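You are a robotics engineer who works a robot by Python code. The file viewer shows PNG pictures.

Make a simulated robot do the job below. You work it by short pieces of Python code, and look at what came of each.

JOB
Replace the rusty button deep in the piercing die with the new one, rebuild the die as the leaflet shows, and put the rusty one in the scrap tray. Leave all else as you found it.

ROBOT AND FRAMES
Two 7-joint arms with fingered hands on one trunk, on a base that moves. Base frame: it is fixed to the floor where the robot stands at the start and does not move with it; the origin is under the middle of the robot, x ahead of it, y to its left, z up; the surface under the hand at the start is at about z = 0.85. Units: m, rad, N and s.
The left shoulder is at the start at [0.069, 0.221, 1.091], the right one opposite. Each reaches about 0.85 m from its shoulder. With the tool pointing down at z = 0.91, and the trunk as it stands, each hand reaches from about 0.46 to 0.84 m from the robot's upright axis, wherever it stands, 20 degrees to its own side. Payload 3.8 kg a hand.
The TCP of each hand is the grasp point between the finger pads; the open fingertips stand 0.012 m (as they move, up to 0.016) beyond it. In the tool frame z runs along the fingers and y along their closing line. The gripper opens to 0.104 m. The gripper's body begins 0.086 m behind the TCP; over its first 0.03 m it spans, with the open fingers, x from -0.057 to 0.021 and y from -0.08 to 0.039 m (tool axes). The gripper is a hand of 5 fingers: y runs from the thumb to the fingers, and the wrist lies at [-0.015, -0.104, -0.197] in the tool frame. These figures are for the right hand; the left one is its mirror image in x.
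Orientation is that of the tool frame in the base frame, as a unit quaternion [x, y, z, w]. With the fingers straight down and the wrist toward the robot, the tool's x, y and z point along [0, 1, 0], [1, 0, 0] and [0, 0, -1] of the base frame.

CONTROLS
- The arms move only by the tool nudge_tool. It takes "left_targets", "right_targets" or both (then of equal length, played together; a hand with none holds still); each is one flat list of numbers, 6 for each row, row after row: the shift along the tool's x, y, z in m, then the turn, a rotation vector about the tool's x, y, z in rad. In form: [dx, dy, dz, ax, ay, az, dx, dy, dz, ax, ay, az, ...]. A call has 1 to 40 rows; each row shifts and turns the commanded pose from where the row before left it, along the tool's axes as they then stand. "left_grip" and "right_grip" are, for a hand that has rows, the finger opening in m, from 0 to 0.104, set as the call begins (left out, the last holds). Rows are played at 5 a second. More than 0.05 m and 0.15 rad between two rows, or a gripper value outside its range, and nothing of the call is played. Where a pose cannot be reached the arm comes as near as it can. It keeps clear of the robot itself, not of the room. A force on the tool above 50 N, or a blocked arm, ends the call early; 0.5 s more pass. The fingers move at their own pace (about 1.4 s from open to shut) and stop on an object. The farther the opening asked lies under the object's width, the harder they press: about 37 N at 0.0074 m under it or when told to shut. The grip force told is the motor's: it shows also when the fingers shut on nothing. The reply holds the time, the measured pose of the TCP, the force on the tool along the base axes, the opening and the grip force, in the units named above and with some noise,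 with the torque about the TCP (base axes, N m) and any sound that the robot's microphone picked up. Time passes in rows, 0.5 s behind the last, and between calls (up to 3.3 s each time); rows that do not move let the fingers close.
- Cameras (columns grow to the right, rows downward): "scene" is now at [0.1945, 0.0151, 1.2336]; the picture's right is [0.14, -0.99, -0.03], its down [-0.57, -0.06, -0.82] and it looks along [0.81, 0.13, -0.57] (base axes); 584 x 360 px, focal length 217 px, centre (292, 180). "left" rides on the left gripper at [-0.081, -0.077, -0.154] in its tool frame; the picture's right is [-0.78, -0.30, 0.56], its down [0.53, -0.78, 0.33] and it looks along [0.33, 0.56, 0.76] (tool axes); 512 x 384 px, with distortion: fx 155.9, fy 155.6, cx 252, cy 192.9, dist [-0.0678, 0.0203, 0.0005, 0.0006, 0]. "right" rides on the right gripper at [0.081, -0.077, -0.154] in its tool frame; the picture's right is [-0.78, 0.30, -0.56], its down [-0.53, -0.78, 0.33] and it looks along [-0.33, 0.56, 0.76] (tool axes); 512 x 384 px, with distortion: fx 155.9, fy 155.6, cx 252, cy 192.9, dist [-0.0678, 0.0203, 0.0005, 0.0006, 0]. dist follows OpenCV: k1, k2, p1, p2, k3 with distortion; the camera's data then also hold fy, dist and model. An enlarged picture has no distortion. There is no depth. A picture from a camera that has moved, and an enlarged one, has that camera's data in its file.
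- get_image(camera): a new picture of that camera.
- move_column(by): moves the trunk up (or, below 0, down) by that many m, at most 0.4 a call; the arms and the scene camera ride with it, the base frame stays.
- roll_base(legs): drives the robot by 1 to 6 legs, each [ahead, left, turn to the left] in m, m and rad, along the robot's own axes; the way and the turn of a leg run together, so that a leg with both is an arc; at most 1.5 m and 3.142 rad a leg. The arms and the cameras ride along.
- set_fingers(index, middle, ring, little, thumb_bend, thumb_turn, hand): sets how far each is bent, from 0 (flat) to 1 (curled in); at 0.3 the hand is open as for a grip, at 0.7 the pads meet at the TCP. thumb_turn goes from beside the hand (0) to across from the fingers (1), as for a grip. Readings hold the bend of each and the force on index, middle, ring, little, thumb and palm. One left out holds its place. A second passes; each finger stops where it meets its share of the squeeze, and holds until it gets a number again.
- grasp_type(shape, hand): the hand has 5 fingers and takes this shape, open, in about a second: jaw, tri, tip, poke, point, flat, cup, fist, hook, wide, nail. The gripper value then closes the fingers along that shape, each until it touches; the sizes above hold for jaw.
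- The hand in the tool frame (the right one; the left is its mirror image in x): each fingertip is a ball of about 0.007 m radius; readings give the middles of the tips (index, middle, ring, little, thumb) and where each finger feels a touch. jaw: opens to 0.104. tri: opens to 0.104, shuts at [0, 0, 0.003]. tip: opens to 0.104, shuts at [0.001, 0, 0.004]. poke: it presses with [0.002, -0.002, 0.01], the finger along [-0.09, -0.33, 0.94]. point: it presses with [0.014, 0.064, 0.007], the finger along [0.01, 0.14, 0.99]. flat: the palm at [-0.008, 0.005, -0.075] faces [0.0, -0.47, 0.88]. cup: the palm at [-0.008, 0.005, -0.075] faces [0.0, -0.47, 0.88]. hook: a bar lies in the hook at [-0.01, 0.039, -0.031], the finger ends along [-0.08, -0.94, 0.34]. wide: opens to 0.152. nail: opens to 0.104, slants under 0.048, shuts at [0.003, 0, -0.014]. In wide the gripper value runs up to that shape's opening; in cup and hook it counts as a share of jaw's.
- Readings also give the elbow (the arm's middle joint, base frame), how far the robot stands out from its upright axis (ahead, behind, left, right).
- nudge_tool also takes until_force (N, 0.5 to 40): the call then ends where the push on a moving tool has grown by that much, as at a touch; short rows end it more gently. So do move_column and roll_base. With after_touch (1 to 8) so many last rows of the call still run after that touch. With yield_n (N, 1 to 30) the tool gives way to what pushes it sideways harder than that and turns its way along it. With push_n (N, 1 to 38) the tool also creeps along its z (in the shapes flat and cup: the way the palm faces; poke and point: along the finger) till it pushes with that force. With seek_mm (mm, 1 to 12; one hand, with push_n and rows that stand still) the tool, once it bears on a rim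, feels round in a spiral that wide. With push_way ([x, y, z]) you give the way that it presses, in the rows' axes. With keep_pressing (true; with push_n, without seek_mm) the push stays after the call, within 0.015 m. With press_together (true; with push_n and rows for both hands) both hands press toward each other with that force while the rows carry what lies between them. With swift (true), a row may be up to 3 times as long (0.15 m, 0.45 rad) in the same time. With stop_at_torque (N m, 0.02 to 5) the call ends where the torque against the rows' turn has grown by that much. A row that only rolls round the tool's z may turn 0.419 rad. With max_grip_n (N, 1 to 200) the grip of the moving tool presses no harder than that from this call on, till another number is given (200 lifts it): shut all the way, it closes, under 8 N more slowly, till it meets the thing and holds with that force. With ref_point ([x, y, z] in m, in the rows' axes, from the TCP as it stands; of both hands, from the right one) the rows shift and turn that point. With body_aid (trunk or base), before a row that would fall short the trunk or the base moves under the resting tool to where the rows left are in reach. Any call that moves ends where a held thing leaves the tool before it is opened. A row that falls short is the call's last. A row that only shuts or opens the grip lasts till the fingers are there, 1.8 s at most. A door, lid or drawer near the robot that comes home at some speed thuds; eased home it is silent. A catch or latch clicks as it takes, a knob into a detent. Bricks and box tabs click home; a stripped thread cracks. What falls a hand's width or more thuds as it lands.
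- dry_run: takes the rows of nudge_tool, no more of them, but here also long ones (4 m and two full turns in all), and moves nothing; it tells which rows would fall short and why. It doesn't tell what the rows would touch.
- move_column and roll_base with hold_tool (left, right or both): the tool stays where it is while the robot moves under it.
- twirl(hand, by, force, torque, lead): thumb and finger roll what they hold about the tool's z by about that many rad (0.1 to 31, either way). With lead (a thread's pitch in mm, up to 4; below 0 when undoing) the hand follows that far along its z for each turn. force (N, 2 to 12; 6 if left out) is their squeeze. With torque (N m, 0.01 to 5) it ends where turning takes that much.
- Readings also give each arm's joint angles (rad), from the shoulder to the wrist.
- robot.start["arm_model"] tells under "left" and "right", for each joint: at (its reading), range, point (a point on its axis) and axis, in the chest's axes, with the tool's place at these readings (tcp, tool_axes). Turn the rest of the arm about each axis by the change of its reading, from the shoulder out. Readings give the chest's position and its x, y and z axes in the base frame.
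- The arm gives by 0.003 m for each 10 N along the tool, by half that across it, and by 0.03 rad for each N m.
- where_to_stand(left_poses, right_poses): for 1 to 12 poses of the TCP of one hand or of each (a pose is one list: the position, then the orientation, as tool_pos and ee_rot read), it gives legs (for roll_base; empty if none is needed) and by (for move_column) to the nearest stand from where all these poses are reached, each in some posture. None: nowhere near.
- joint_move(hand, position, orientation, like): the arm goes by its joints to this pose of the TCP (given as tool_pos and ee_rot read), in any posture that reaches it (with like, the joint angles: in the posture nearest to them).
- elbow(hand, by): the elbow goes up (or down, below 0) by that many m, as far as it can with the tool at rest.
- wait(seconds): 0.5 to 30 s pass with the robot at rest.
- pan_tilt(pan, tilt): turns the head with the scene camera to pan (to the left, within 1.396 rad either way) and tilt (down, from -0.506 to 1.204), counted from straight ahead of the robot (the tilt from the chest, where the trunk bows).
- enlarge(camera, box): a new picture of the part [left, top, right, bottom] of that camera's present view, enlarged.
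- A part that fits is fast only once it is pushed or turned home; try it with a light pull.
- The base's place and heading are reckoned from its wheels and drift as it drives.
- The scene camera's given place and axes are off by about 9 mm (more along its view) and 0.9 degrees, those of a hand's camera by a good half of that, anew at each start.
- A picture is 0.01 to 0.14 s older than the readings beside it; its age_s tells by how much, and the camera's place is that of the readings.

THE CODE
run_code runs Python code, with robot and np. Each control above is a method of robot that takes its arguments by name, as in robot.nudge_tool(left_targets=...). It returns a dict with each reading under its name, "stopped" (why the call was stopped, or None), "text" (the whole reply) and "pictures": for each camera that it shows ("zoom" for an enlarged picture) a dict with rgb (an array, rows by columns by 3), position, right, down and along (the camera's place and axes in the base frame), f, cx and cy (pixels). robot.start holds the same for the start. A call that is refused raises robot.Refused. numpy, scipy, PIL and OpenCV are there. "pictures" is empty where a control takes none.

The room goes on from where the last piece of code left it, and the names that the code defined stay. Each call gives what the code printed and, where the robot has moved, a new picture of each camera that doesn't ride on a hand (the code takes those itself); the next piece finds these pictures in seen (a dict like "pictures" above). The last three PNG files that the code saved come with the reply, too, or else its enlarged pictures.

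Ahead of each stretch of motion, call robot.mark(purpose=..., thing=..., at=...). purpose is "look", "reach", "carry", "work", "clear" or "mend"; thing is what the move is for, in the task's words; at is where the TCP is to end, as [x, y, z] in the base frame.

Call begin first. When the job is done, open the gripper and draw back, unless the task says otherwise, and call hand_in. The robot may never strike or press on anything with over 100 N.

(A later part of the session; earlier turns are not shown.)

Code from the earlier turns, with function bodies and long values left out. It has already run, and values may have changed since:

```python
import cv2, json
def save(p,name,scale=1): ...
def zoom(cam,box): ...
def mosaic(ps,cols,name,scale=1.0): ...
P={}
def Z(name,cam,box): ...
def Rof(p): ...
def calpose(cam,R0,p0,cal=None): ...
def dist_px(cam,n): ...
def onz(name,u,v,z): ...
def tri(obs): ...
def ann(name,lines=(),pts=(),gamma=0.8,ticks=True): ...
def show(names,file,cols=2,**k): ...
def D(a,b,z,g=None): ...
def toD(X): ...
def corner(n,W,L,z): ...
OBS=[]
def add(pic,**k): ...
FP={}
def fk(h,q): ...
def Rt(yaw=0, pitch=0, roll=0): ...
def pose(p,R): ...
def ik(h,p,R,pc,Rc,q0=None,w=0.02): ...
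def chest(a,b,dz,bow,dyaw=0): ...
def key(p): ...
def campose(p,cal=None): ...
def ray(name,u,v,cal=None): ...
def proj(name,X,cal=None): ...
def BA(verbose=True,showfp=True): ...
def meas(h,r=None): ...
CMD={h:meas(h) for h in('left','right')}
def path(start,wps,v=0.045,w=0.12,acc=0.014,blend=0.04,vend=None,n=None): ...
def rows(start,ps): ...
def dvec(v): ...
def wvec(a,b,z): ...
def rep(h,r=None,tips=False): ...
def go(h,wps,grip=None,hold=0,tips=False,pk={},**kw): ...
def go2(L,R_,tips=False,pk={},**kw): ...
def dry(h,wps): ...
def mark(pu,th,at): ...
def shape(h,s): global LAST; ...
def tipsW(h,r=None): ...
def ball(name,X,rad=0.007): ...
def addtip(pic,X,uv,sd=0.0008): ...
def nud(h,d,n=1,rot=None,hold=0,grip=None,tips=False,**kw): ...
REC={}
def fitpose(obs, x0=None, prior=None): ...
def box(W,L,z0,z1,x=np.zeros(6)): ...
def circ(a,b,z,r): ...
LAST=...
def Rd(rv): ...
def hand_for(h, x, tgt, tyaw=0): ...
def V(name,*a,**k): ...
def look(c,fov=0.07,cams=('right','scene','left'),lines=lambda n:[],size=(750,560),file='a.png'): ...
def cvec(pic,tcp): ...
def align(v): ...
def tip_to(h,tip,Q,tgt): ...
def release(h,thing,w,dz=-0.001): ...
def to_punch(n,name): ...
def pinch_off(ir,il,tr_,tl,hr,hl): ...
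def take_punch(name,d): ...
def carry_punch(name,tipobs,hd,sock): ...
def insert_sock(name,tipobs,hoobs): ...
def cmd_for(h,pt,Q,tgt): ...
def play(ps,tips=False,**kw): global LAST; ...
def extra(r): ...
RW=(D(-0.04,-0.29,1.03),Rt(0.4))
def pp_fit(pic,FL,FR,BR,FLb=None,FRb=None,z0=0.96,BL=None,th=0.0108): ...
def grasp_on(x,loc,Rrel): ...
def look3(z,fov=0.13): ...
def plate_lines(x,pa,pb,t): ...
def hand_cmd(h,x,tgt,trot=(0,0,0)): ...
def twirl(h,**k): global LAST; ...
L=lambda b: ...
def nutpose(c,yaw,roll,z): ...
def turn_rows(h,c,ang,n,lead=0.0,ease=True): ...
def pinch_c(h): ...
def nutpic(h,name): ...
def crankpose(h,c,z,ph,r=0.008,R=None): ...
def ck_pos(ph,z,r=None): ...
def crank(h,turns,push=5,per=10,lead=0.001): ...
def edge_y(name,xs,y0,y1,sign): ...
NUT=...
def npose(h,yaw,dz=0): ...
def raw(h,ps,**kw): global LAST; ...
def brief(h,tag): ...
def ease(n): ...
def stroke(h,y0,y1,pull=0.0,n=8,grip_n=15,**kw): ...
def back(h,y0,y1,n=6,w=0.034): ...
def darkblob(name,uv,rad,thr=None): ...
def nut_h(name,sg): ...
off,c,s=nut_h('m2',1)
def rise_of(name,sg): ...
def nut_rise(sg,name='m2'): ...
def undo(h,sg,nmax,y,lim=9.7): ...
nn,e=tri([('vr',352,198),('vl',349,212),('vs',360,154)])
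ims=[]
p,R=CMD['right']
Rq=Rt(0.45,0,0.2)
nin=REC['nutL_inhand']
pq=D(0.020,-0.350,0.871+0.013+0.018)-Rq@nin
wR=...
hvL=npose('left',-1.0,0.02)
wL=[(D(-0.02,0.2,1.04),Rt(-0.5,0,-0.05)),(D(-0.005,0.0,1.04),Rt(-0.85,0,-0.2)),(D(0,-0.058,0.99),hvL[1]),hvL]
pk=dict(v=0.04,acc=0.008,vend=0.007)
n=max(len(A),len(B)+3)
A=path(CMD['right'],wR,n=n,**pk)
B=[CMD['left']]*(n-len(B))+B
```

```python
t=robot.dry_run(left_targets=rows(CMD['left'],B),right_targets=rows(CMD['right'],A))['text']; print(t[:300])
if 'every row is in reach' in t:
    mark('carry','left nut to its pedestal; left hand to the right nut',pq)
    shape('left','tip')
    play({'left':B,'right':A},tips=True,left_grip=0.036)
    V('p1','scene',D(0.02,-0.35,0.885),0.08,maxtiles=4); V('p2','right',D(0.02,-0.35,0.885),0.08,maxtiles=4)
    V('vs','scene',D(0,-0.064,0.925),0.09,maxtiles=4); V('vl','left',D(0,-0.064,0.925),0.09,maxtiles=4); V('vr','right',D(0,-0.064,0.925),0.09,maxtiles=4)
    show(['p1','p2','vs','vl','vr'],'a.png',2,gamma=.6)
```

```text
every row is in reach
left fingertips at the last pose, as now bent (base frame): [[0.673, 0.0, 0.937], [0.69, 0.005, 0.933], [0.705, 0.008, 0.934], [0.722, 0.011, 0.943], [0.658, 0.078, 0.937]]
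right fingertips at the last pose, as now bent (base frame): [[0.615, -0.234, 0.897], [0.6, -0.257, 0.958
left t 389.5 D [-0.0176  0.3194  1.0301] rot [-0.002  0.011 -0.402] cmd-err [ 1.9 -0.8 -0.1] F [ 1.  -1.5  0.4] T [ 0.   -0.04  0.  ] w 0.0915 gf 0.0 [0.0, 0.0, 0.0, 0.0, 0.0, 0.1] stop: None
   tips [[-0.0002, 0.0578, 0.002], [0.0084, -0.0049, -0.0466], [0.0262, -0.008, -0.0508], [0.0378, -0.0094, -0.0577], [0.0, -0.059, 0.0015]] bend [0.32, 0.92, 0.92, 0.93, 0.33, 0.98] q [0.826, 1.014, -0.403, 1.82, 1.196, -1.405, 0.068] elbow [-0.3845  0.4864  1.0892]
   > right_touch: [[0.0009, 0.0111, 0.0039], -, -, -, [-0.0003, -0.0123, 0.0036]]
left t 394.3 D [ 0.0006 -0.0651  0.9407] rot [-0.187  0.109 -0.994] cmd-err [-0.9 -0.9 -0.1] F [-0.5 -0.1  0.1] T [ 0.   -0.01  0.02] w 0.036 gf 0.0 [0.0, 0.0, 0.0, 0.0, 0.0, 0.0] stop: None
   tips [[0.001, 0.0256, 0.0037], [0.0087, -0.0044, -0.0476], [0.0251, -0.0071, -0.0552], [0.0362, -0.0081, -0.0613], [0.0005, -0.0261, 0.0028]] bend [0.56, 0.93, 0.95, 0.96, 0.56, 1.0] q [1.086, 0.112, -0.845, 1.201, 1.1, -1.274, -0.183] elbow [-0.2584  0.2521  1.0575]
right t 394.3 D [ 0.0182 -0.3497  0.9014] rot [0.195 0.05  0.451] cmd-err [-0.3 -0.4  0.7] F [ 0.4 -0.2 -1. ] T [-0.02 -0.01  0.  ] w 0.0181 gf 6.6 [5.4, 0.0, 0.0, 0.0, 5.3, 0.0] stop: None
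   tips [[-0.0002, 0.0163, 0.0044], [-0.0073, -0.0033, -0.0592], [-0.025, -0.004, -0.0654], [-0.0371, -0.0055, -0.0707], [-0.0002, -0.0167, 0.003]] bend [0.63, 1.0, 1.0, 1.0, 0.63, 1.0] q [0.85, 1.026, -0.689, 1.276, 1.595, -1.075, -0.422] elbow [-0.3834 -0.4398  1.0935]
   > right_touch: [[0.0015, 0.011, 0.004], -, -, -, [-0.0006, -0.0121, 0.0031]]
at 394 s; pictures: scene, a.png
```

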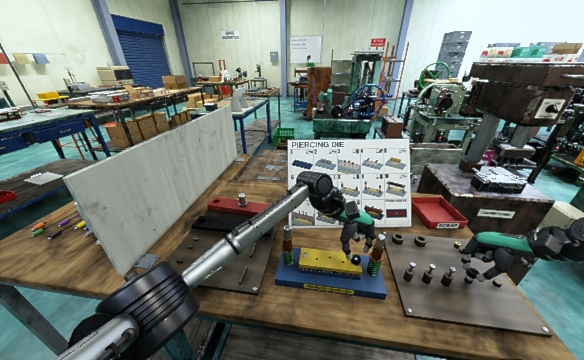

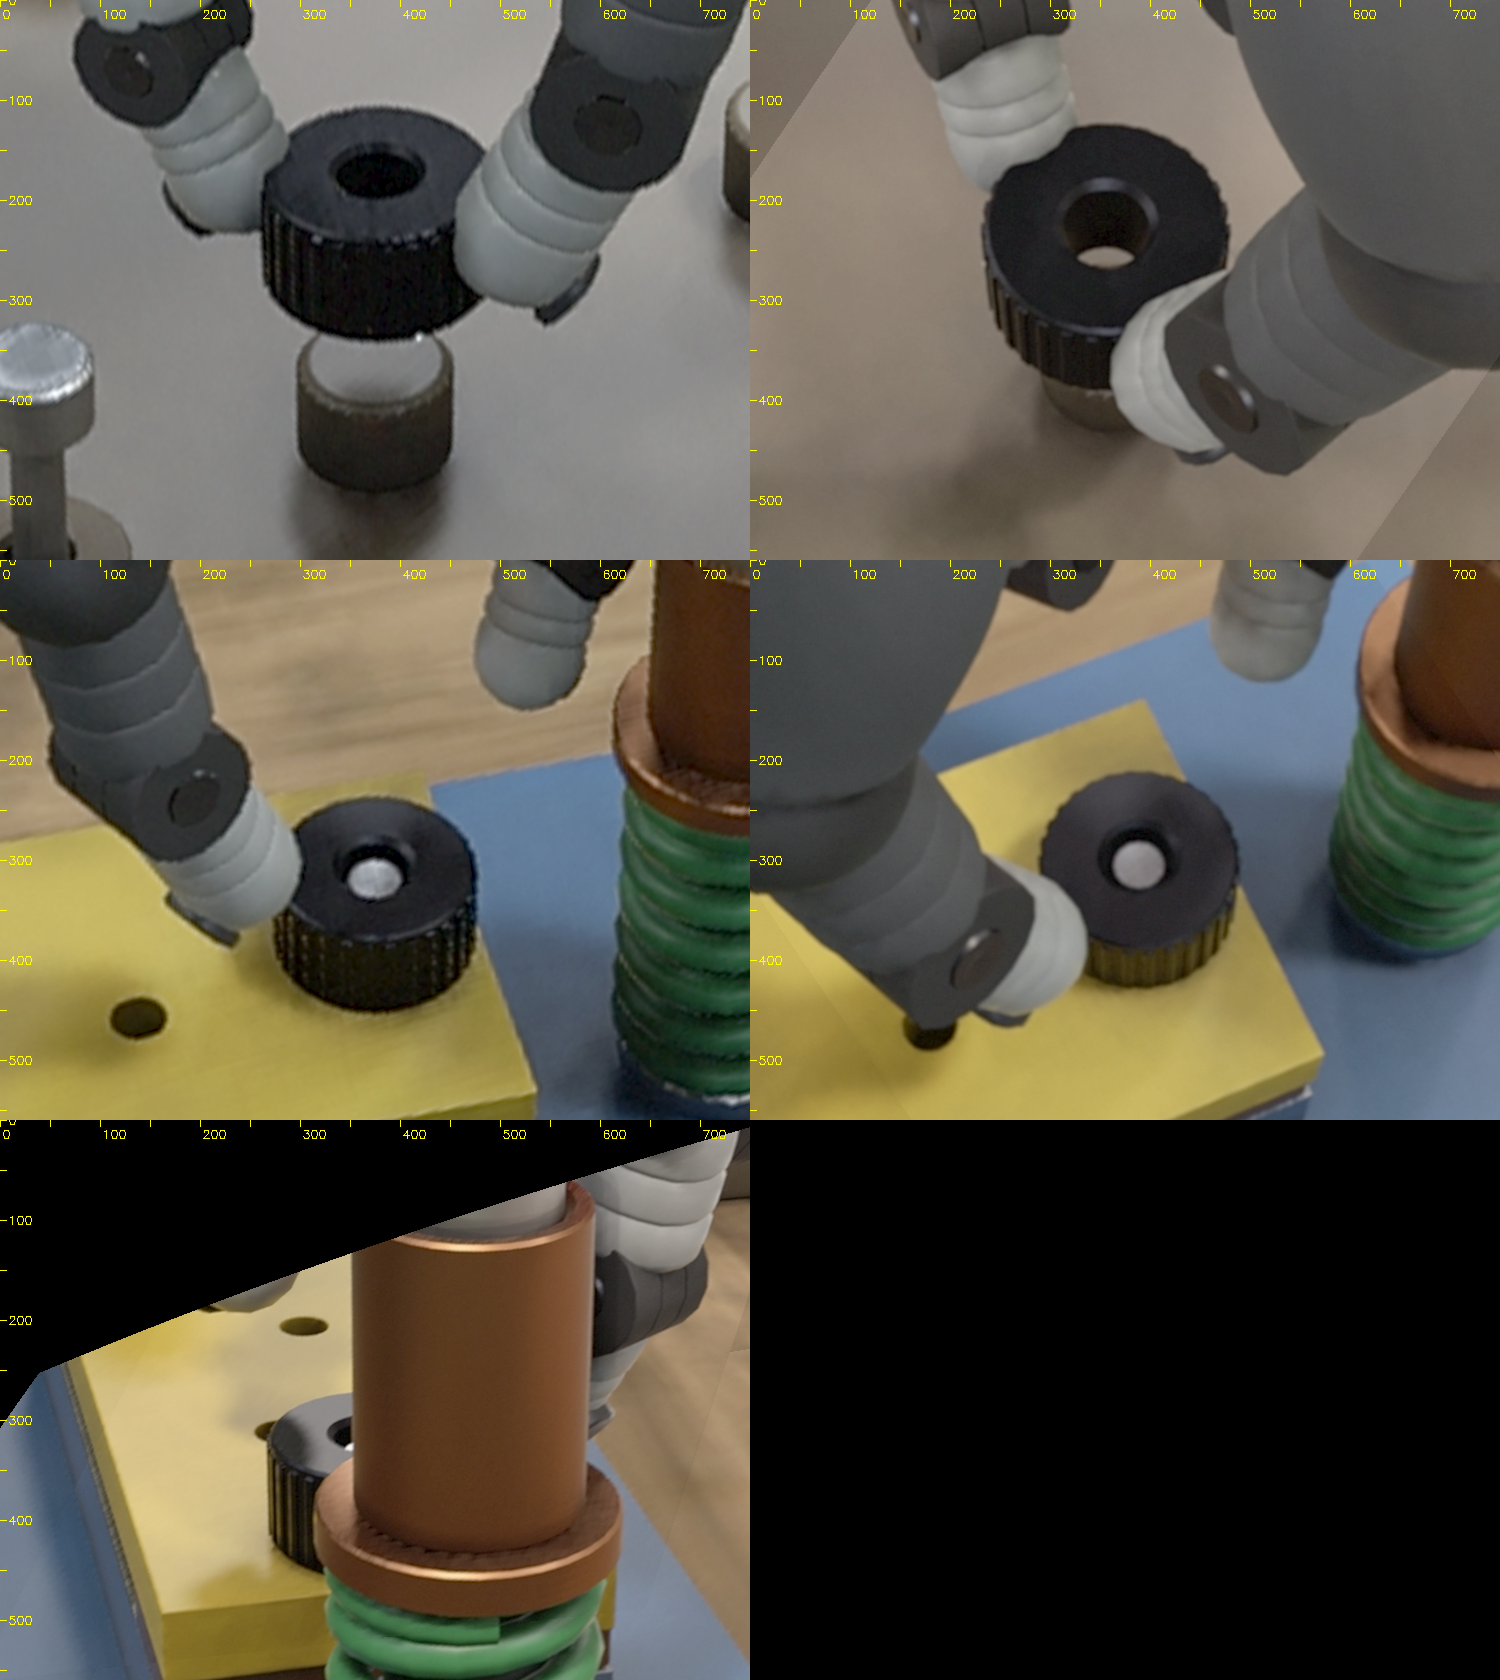

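```python
nn,e=tri([('p1',377,168),('p2',358,217)]); print('nut',toD(nn),e)
pe=onz('p1',375,363,0.871); print('ped',toD(pe), proj('p2',pe), proj('p2',circ(*toD(pe)[:2],0.860,0.008))[:,1].max())
tt,e=tri([('vs',243,312),('vl',280,385)]); print('thumb',toD(tt),e)
ti,e=tri([('vs',528,97),('vl',515,70)]); print('index',toD(ti),e)
n_,e=tri([('vs',375,303),('vl',389,297)]); print('nut',toD(n_),e)
print('nut-pinch',dvec(n_-(tt+ti)/2)); T=tipsW('left'); print(toD(T[4]),toD(T[0]))
```

```text
nut [ 0.0182 -0.3483  0.9024] [0.0003 0.0003]
ped [ 0.0221 -0.3519  0.871 ] [389.467  314.9252] 415.6803881174267
thumb [-0.0131 -0.046   0.9376] [0.001 0.001]
index [ 0.0122 -0.0866  0.9392] [0.0006 0.0006]
nut [-0.0019 -0.0643  0.9232] [0.0007 0.0007]
nut-pinch [-0.0015  0.0021 -0.0152]
[-0.0136 -0.0432  0.938 ] [ 0.0146 -0.0865  0.9367]
at 394 s; pictures: none, as the robot has not moved
```

```python
mark('carry','left nut onto its pedestal',CMD['right'][0]+[0,0,-0.016])
nud('right',(0,-0.0005,-0.021),5,until_force=2,tips=True)
REC['nutL_place']=meas('right')
V('p2','right',D(0.02,-0.35,0.88),0.08,maxtiles=4); V('p1','scene',D(0.02,-0.35,0.88),0.08,maxtiles=4)
show(['p1','p2'],'a.png',2,gamma=.6)
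```

```text
right t 395.8 D [ 0.0183 -0.3508  0.8875] rot [0.195 0.05  0.449] cmd-err [-0.2 -0.9  7.6] F [-0.7 -0.1 -0.3] T [ 0.01 -0.01  0.  ] w 0.0182 gf 8.4 [7.0, 0.0, 0.0, 0.1, 6.8, 0.1] stop: stopped in row 5 (right hand): the force on the tool changed by as much as was asked; the commanded pose now lies on the row's line, as far along as the tool got
   tips [[0.0004, 0.0145, 0.0041], [-0.0073, -0.0033, -0.0592], [-0.025, -0.004, -0.0654], [-0.0371, -0.0055, -0.0707], [0.0005, -0.0173, 0.0023]] bend [0.63, 1.0, 1.0, 1.0, 0.62, 1.0] q [0.833, 1.012, -0.688, 1.255, 1.595, -1.056, -0.445] elbow [-0.3806 -0.4342  1.0905]
   > right_touch: [[0.0012, 0.0112, 0.0043], -, -, -, [0.0002, -0.0124, 0.0027]]
at 396 s; pictures: scene, a.png
```

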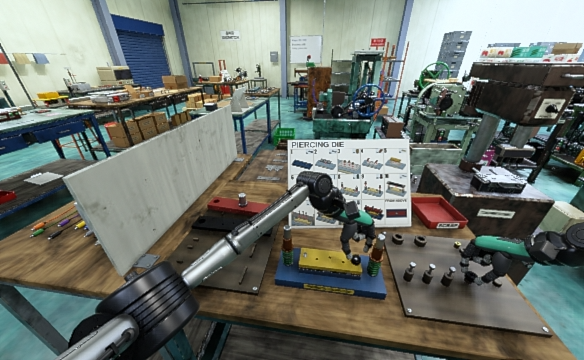

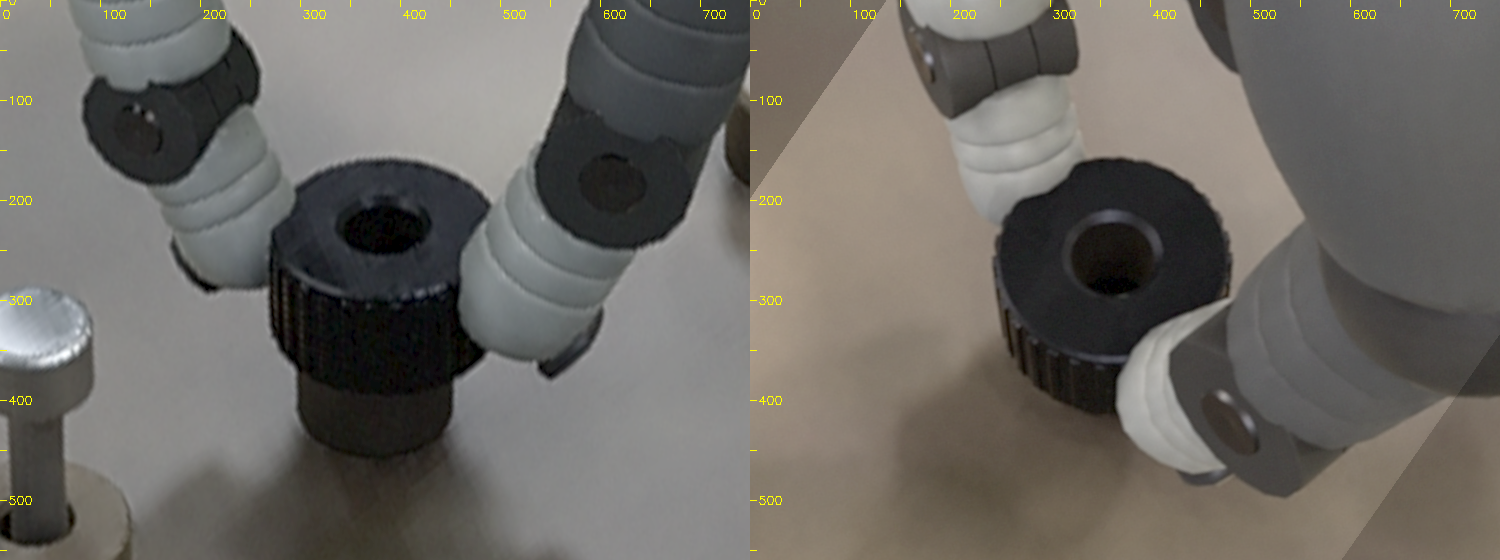

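```python
release('right','left nut',0.036,dz=-0.0005)
p,R=CMD['right']; mark('clear','left nut',RW[0])
go('right',[(p+[0,0,0.05],R),(RW[0]+wvec(0.01,-0.03,-0.02),RW[1]),RW],pk=dict(v=0.04,acc=0.012))
CMD['left']=meas('left'); p,R=CMD['left']
pc=toD(p+R@NUT['left']['PC']); print(pc)
NUT['left'].update(c=pc[:2]+[-0.0012,0.0017],z=pc[2]-0.020,z0=pc[2]-0.020)
q=npose('left',-1.0); mark('reach','right nut',q[0])
go('left',[q],pk=dict(v=0.005,acc=0.004),until_force=3)
if not LAST['stopped']: CMD['left']=q
look(D(0,-0.064,0.918),0.07)
```

```text
right t 397.8 D [ 0.0179 -0.3512  0.8864] rot [0.195 0.05  0.449] cmd-err [-0.3 -0.3 -0.6] F [ 0.1 -0.4 -0.4] T [-0.01 -0.01  0.  ] w 0.0347 gf 0.0 [0.1, 0.1, 0.0, 0.0, 0.0, 0.0] stop: None
right t 399.9 D [-0.0407 -0.2874  1.0291] rot [ 0.003 -0.002  0.402] cmd-err [-0.7  2.6 -0.9] F [0.8 0.9 0.2] T [0.   0.   0.01] w 0.0347 gf 0.1 [0.0, 0.1, 0.1, 0.1, 0.1, 0.0] stop: None
[-0.0011 -0.0649  0.9376]
left t 401.2 D [-0.0011 -0.0623  0.9209] rot [-0.18   0.104 -0.995] cmd-err [-0.4  1.  -0. ] F [ 0.2 -0.4  0.5] T [-0.    0.01  0.01] w 0.036 gf 0.0 [0.1, 0.1, 0.0, 0.0, 0.0, 0.0] stop: None
at 401 s; pictures: scene, a.png
```

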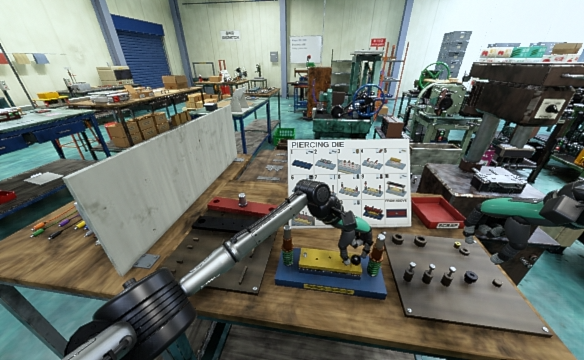

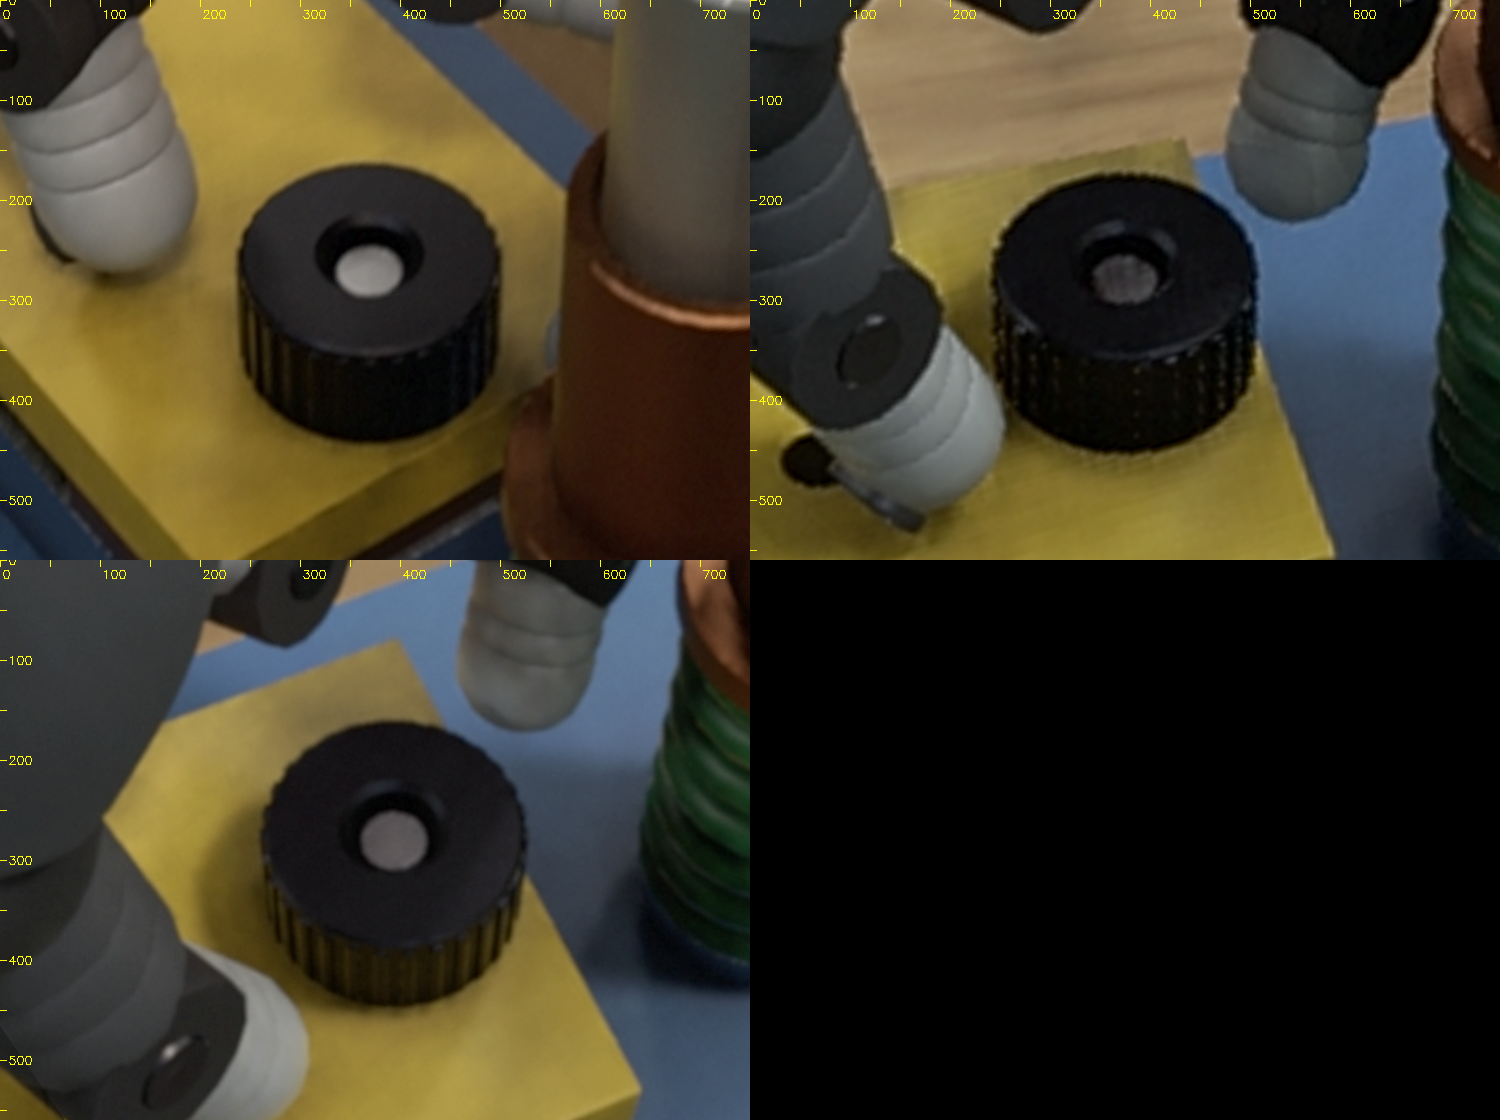

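```python
tt,e=tri([('vs',180,435),('vl',228,485),('vr',118,195)]); print('thumb',toD(tt),e)
ti,e=tri([('vs',546,153),('vl',527,103)]); print('index',toD(ti),e)
n_,e=tri([('vs',376,262),('vl',393,268),('vr',369,254)]); print('nut',toD(n_),e)
ti=onz('vs',546,153,tt[2]-0.001); dd=dvec(n_-(tt+ti)/2); print(toD(ti),'nut-pinch',dd)
dry('left',[npose('left',0.7)]); dry('left',[npose('left',0.85)])
```

```text
thumb [-0.0146 -0.0425  0.9193] [0.0011 0.001  0.0007]
index [ 0.0104 -0.084   0.9204] [0.0008 0.0008]
nut [-0.0014 -0.0644  0.9223] [0.0007 0.0008 0.0005]
[ 0.0119 -0.0837  0.9183] nut-pinch [-0.0001 -0.0012  0.0035]
every row is in reach
left fingertips at the last pose, as now bent (base frame): [[0.69, 0.052, 0.917], [0.656, 0.058, 0.965], [0.647, 0.073, 0.969], [0.641, 0.084, 0.974], [0.643, 0.032, 0.917]]
every row is in reach
left fingertips at the last pose, as now bent (base frame): [[0.689, 0.055, 0.917], [0.654, 0.056, 0.965], [0.642, 0.069, 0.969], [0.635, 0.079, 0.974], [0.645, 0.029, 0.917]]
at 401 s; pictures: scene
```

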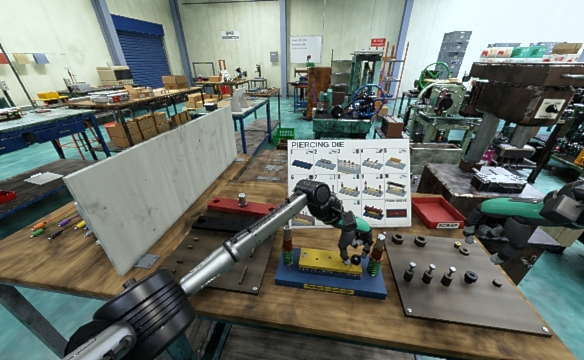

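```python
N=NUT['left']; N['c']=N['c']+[0,-0.0007]; N['z']-=0.0007; N['z0']=N['z']; N['hi']=0.8
mark('work','undo the right nut',npose('left',0.8)[0])
q=npose('left',-1.0)
raw('left',[q,q,q],left_grip=0.0,max_grip_n=22); brief('left','grip'); print(LAST['left_touch'])
ps=[npose('left',-1.0+0.04*k) for k in range(1,11)]
raw('left',ps,stop_at_torque=0.12); brief('left','loosen'); print(LAST['left_touch'])
look(D(0,-0.064,0.918),0.07)
```

```text
grip t 402.3 yaw -1.00 err [-0.1 -0.3 -0.7] F [ 0.3 -1.  -0.3] Tz 0.01 w 0.0174 ff 4.5 3.1  []
[[-0.0001, 0.0102, 0.0044], None, None, None, [-0.0007, -0.0131, 0.0032]]
loosen t 405.7 yaw -0.59 err [ 0.1  0.5 -0.6] F [ 1.1 -0.2 -0.1] Tz -0.04 w 0.0149 ff 19.6 19.5  []
[[0.0002, 0.0099, 0.0043], None, None, None, [-0.0013, -0.0127, 0.0035]]
at 406 s; pictures: scene, a.png
```

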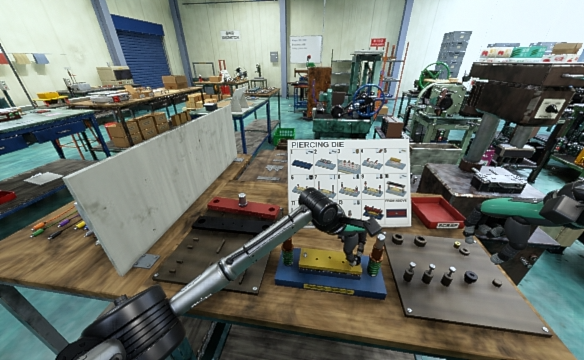

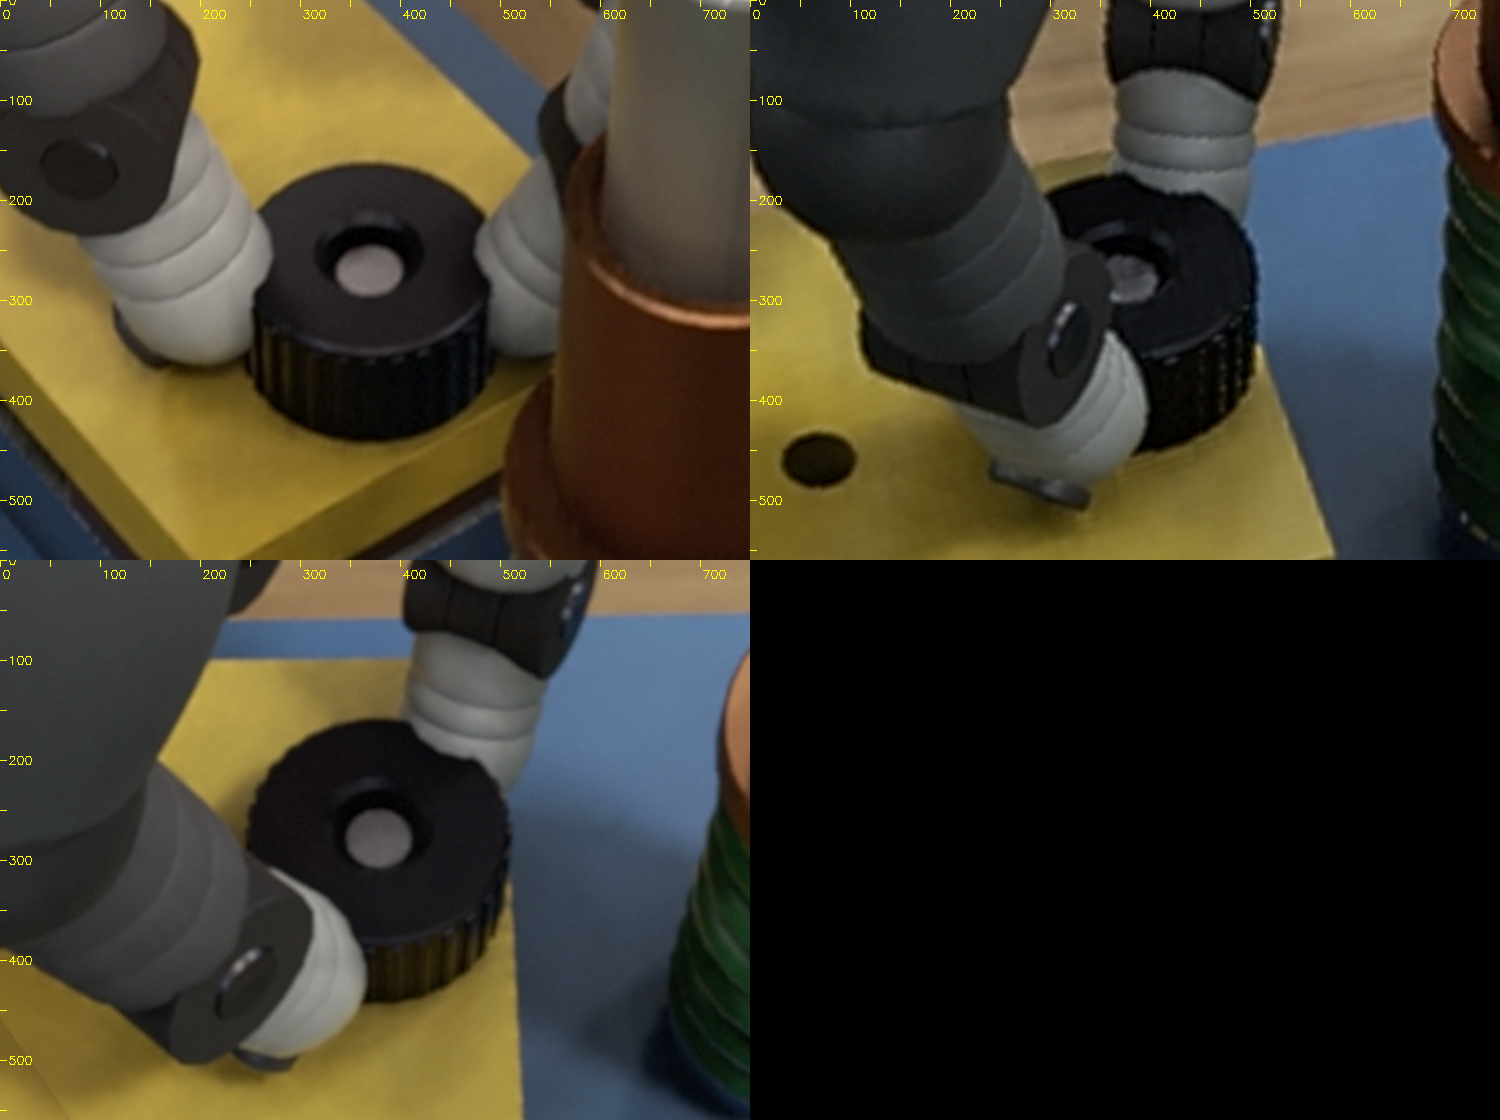

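```python
N['pitch']=0.00125
ps=[npose('left',-0.6+1.4*s,0.0003*s) for s in ease(7)]
raw('left',ps,swift=True); brief('left','turn'); N['turned']=1.8
V('vs','scene',D(0,-0.08,0.94),0.14,maxtiles=4); V('vl','left',D(0,-0.075,0.93),0.1,maxtiles=4); V('vr','right',D(0,-0.08,0.96),0.16,maxtiles=4); show(['vr','vs','vl'],'a.png',2,gamma=.6); print(LAST['left_joint angles'])
```

```text
turn t 407.6 yaw 0.80 err [0.3 0.4 0.2] F [-1.   1.7 -0.4] Tz 0.00 w 0.0153 ff 21.1 21.2  []
[1.061, -0.112, -1.107, 1.272, 0.122, -1.829, 1.829]
at 408 s; pictures: scene, a.png
```

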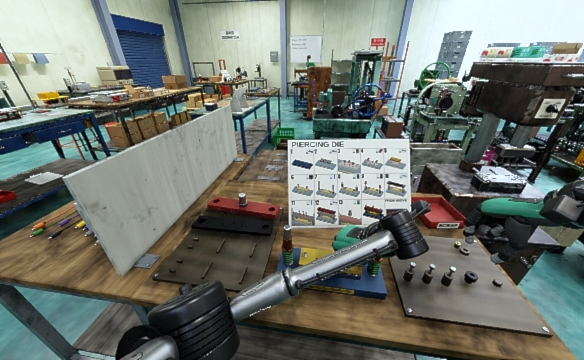

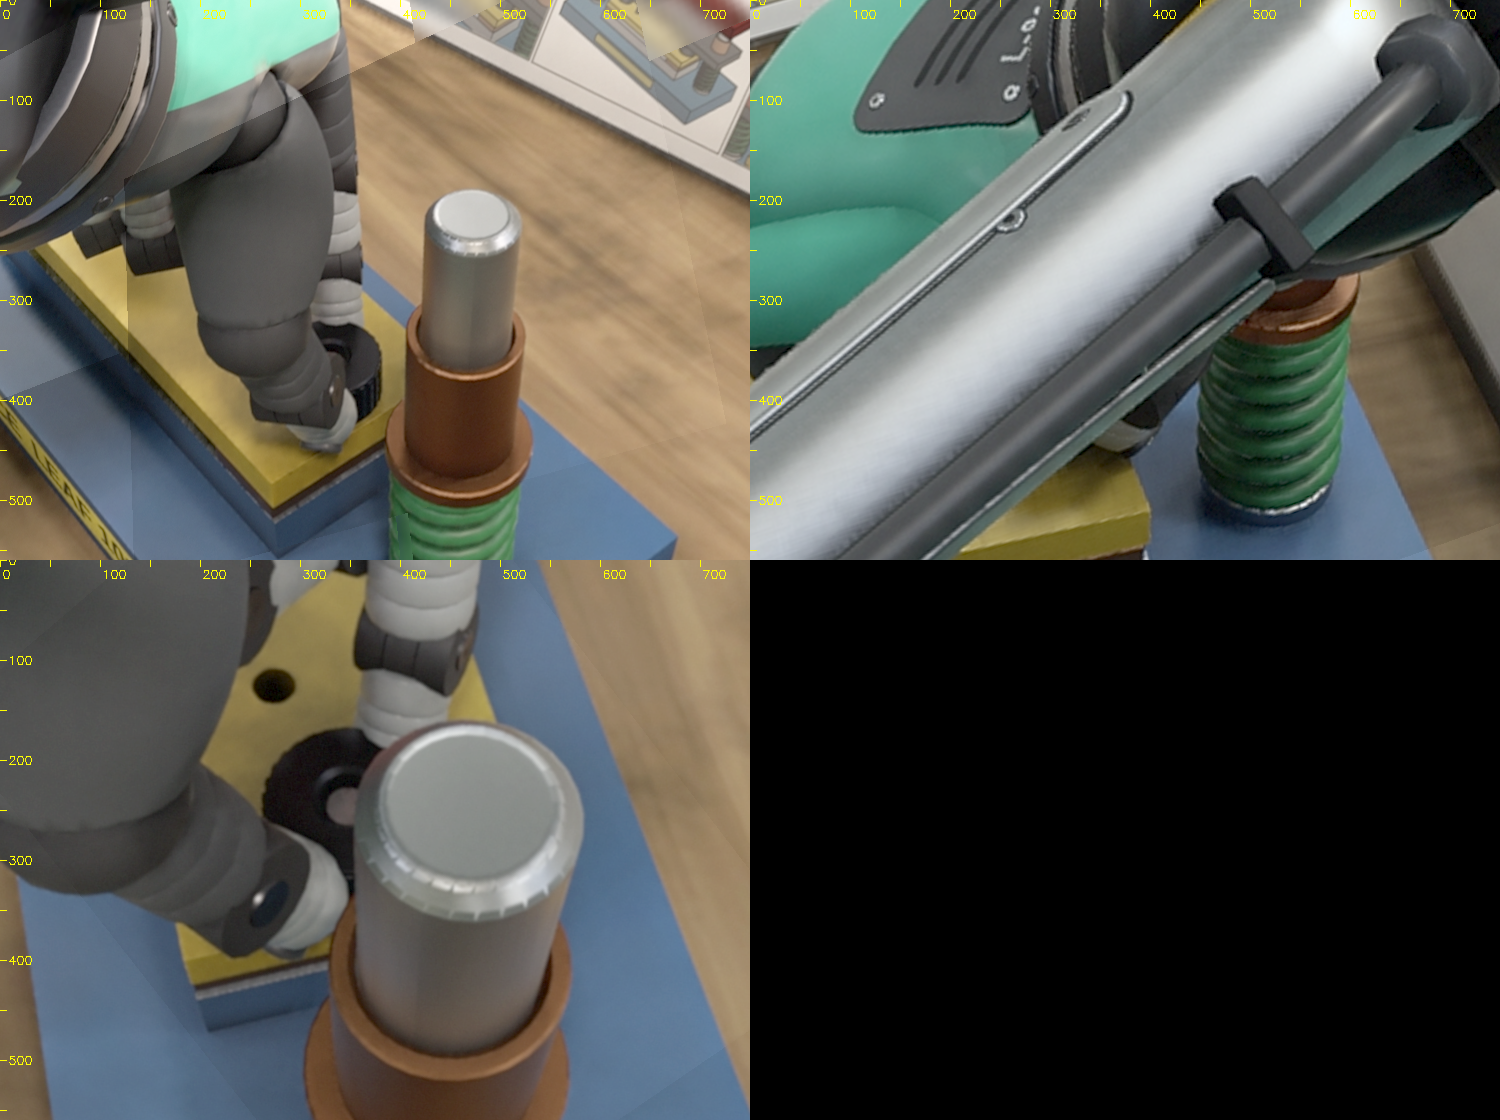

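```python
def undoL(n,pull=0.0):
    h='left'; N=NUT[h]
    for k in range(n):
        if back(h,N['hi'],N['lo'],n=5,w=0.033)['stopped']: return
        print('   turned %.1f rise %.2f'%(N['turned'],nut_rise(-1)))
        if stroke(h,N['lo'],N['hi'],pull=pull,n=7)['stopped']: return
        N['z']=N['z0']+max(0.0,N['turned']/(2*np.pi)*0.00125-0.002)
mark('work','undo the right nut',CMD['left'][0]+[0,0,0.003])
undoL(10)
mosaic([ann('m2',lines=L(-.064)+[circ(0,-.064,.907,.012)],gamma=.5)],1,'a.png')
```

```text
back t 410.2 yaw -1.00 err [-1.3 -0.9  0.6] F [-0.4 -0.2 -0.2] Tz -0.01 w 0.0326 ff 0.0 0.1  []
   turned 1.8 rise 0.56
turn t 413.1 yaw 0.80 err [-0.1 -0.1  1.4] F [ 1.9 -0.1  1.2] Tz -0.02 w 0.016 ff 15.0 13.9  []
back t 416.3 yaw -1.00 err [ 1.  -0.  -0.6] F [ 0.4 -0.6  1.1] Tz -0.01 w 0.0321 ff 0.0 0.4  []
   turned 3.6 rise 0.81
turn t 418.8 yaw 0.81 err [ 0.3  1.  -0.6] F [-3.9  1.7  0.8] Tz 0.00 w 0.0164 ff 13.4 14.9  []
back t 421.9 yaw -1.00 err [ 1.6 -0.3 -0.3] F [-1.  -0.3  0.3] Tz -0.01 w 0.032 ff 0.1 0.3  []
   turned 5.4 rise 1.04
turn t 424.8 yaw 0.81 err [0.9 0.3 0.2] F [-4.2  1.7 -0.6] Tz -0.01 w 0.0162 ff 13.4 14.6  []
back t 428.0 yaw -1.00 err [ 0.7 -1.6 -0.7] F [-0.  -0.5  0.2] Tz -0.02 w 0.0341 ff 0.1 0.3  []
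   turned 7.2 rise 1.46
turn t 430.9 yaw 0.80 err [ 0.8  1.1 -0.8] F [-3.1  0.2 -0.2] Tz -0.03 w 0.015 ff 13.0 15.2  []
back t 433.7 yaw -1.00 err [ 1.6 -0.3 -0.3] F [-0.6 -0.1  0.3] Tz 0.03 w 0.0329 ff 0.0 0.9  []
   turned 9.0 rise 1.92
turn t 436.6 yaw 0.80 err [2.3 1.  0.1] F [-2.4 -0.1 -1.3] Tz -0.06 w 0.018 ff 12.6 14.3  []
back t 439.3 yaw -1.00 err [ 0.8 -0.3 -0.1] F [ 0.   0.3 -0.5] Tz -0.01 w 0.0332 ff 0.0 0.0  []
   turned 10.8 rise 2.14
turn t 442.1 yaw 0.79 err [ 1.3 -0.9 -0.6] F [-2.  2.  1.] Tz -0.04 w 0.0183 ff 13.2 12.9  []
back t 444.7 yaw -1.00 err [ 1.7 -0.9 -1. ] F [-0.3  0.   0.1] Tz -0.04 w 0.0346 ff 0.0 0.1  []
   turned 12.6 rise 2.34
turn t 447.9 yaw 0.80 err [ 1.2  1.  -2.2] F [-3.1  2.8 -0.8] Tz -0.03 w 0.0185 ff 12.6 12.4  []
back t 451.1 yaw -1.00 err [ 1.7 -1.7 -1.6] F [-0.   0.1 -0.1] Tz -0.01 w 0.0344 ff 0.1 0.0  []
   turned 14.4 rise 2.63
turn t 454.2 yaw 0.80 err [ 2.   1.4 -1.1] F [-1.9  2.8 -1.3] Tz -0.06 w 0.0185 ff 13.5 12.5  []
back t 457.0 yaw -1.00 err [ 1.  -1.5 -1.8] F [-0.1 -0.7 -0.3] Tz 0.01 w 0.0336 ff 0.1 0.0  []
   turned 16.2 rise 2.99
turn t 459.9 yaw 0.80 err [ 1.9  1.3 -2.3] F [-2.5  3.3 -0.5] Tz -0.04 w 0.0176 ff 12.9 12.2  []
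back t 462.7 yaw -1.00 err [ 0.3 -1.1 -1.3] F [ 0.1 -0.5  1.3] Tz 0.00 w 0.033 ff 0.0 0.0  []
   turned 18.0 rise 3.33
turn t 465.7 yaw 0.80 err [ 2.   1.7 -2.2] F [-3.8  2.9 -0.1] Tz -0.03 w 0.0164 ff 12.7 13.7  []
at 466 s; pictures: scene, a.png
```

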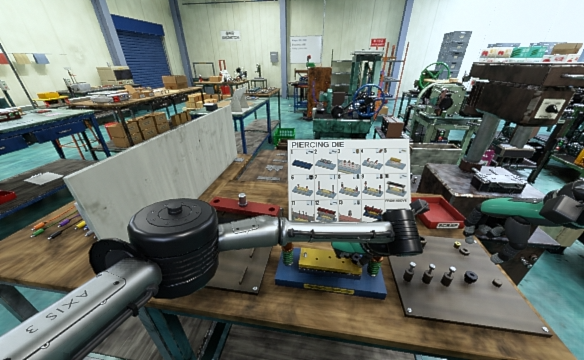

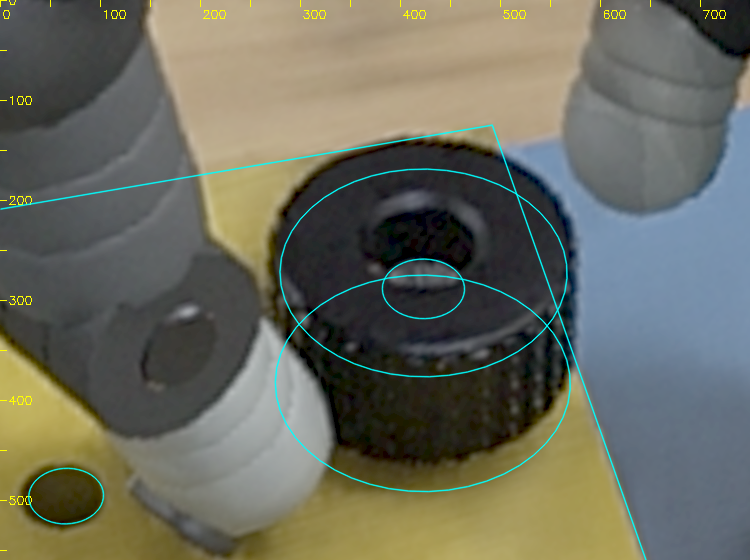

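```python
N['c']=N['c']+[-0.0012,0.0005]; N['z0']+=0.001; N['z']+=0.001
mark('work','undo the right nut',CMD['left'][0]+[0,0,0.002])
undoL(4)
print(LAST['left_joint angles'],toD(np.array(LAST['left_elbow'])))
mark('carry','right nut off its stud',CMD['left'][0]+[0,0,0.012])
nud('left',(0,0,0.012),4,until_force=3,tips=True)
V('vs','scene',D(0,-0.064,0.925),0.09,maxtiles=4); V('vl','left',D(0,-0.064,0.925),0.09,maxtiles=4); V('vr','right',D(0,-0.064,0.925),0.09,maxtiles=4); show(['vr','vs','vl'],'a.png',2,gamma=.6)
```

```text
back t 468.8 yaw -1.00 err [ 2.6 -2.5 -1.4] F [-0.5 -0.1  0. ] Tz 0.01 w 0.0338 ff 0.0 0.0  []
   turned 19.8 rise 3.63
turn t 471.7 yaw 0.80 err [ 2.   0.3 -0. ] F [-1.6  1.4  0.2] Tz 0.00 w 0.0156 ff 13.9 13.5  []
back t 474.3 yaw -1.00 err [ 3.  -0.8 -0.2] F [0.3 0.7 0.2] Tz 0.00 w 0.0337 ff 0.0 0.0  []
   turned 21.6 rise 3.90
turn t 477.3 yaw 0.79 err [ 1.5  1.1 -0.2] F [-3.9  2.5 -0.4] Tz -0.04 w 0.0159 ff 13.3 14.6  []
back t 480.4 yaw -1.00 err [ 2.9 -1.  -1.6] F [-0.6 -0.1 -0.2] Tz -0.01 w 0.0318 ff 0.0 0.0  []
   turned 23.4 rise 4.28
turn t 483.4 yaw 0.80 err [ 0.   2.5 -1.8] F [-6.3  7.4  0.7] Tz -0.06 w 0.0153 ff 14.3 15.9  []
back t 486.5 yaw -1.00 err [ 4.9 -1.6 -1.2] F [ 0.2  0.2 -0.2] Tz -0.01 w 0.0353 ff 0.0 0.0  []
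   turned 25.2 rise 4.59
turn t 489.8 yaw 0.80 err [ 2.3  0.5 -2. ] F [-0.6  1.4  0.2] Tz 0.01 w 0.0168 ff 14.0 13.8  []
[1.534, -0.023, -1.691, 1.278, 0.831, -1.625, 2.213] [-0.2266  0.2092  1.1635]
left t 490.9 D [-0.0015 -0.0617  0.9229] rot [-0.193 -0.088  0.794] cmd-err [  2.1   0.1 -13.7] F [-2.6  2.9  0. ] T [ 0.03 -0.02  0.  ] w 0.0161 gf 15.2 [13.4, 0.0, 0.0, 0.1, 13.5, 0.1] stop: stopped in row 3 (left hand): the force on the tool changed by as much as was asked; the commanded pose now lies on the row's line, as far along as the tool got
   tips [[0.0006, 0.0136, 0.0043], [0.0079, -0.0021, -0.0589], [0.0248, -0.0038, -0.0663], [0.0378, -0.0048, -0.0707], [0.001, -0.0196, 0.0036]] bend [0.65, 1.0, 1.0, 1.0, 0.62, 1.0] q [1.532, -0.026, -1.686, 1.271, 0.833, -1.628, 2.206] elbow [-0.2262  0.2055  1.1622]
   > left_touch: [[0.0002, 0.0088, 0.0037], -, -, -, [0.0004, -0.0137, 0.0031]]
at 491 s; pictures: scene, a.png
```

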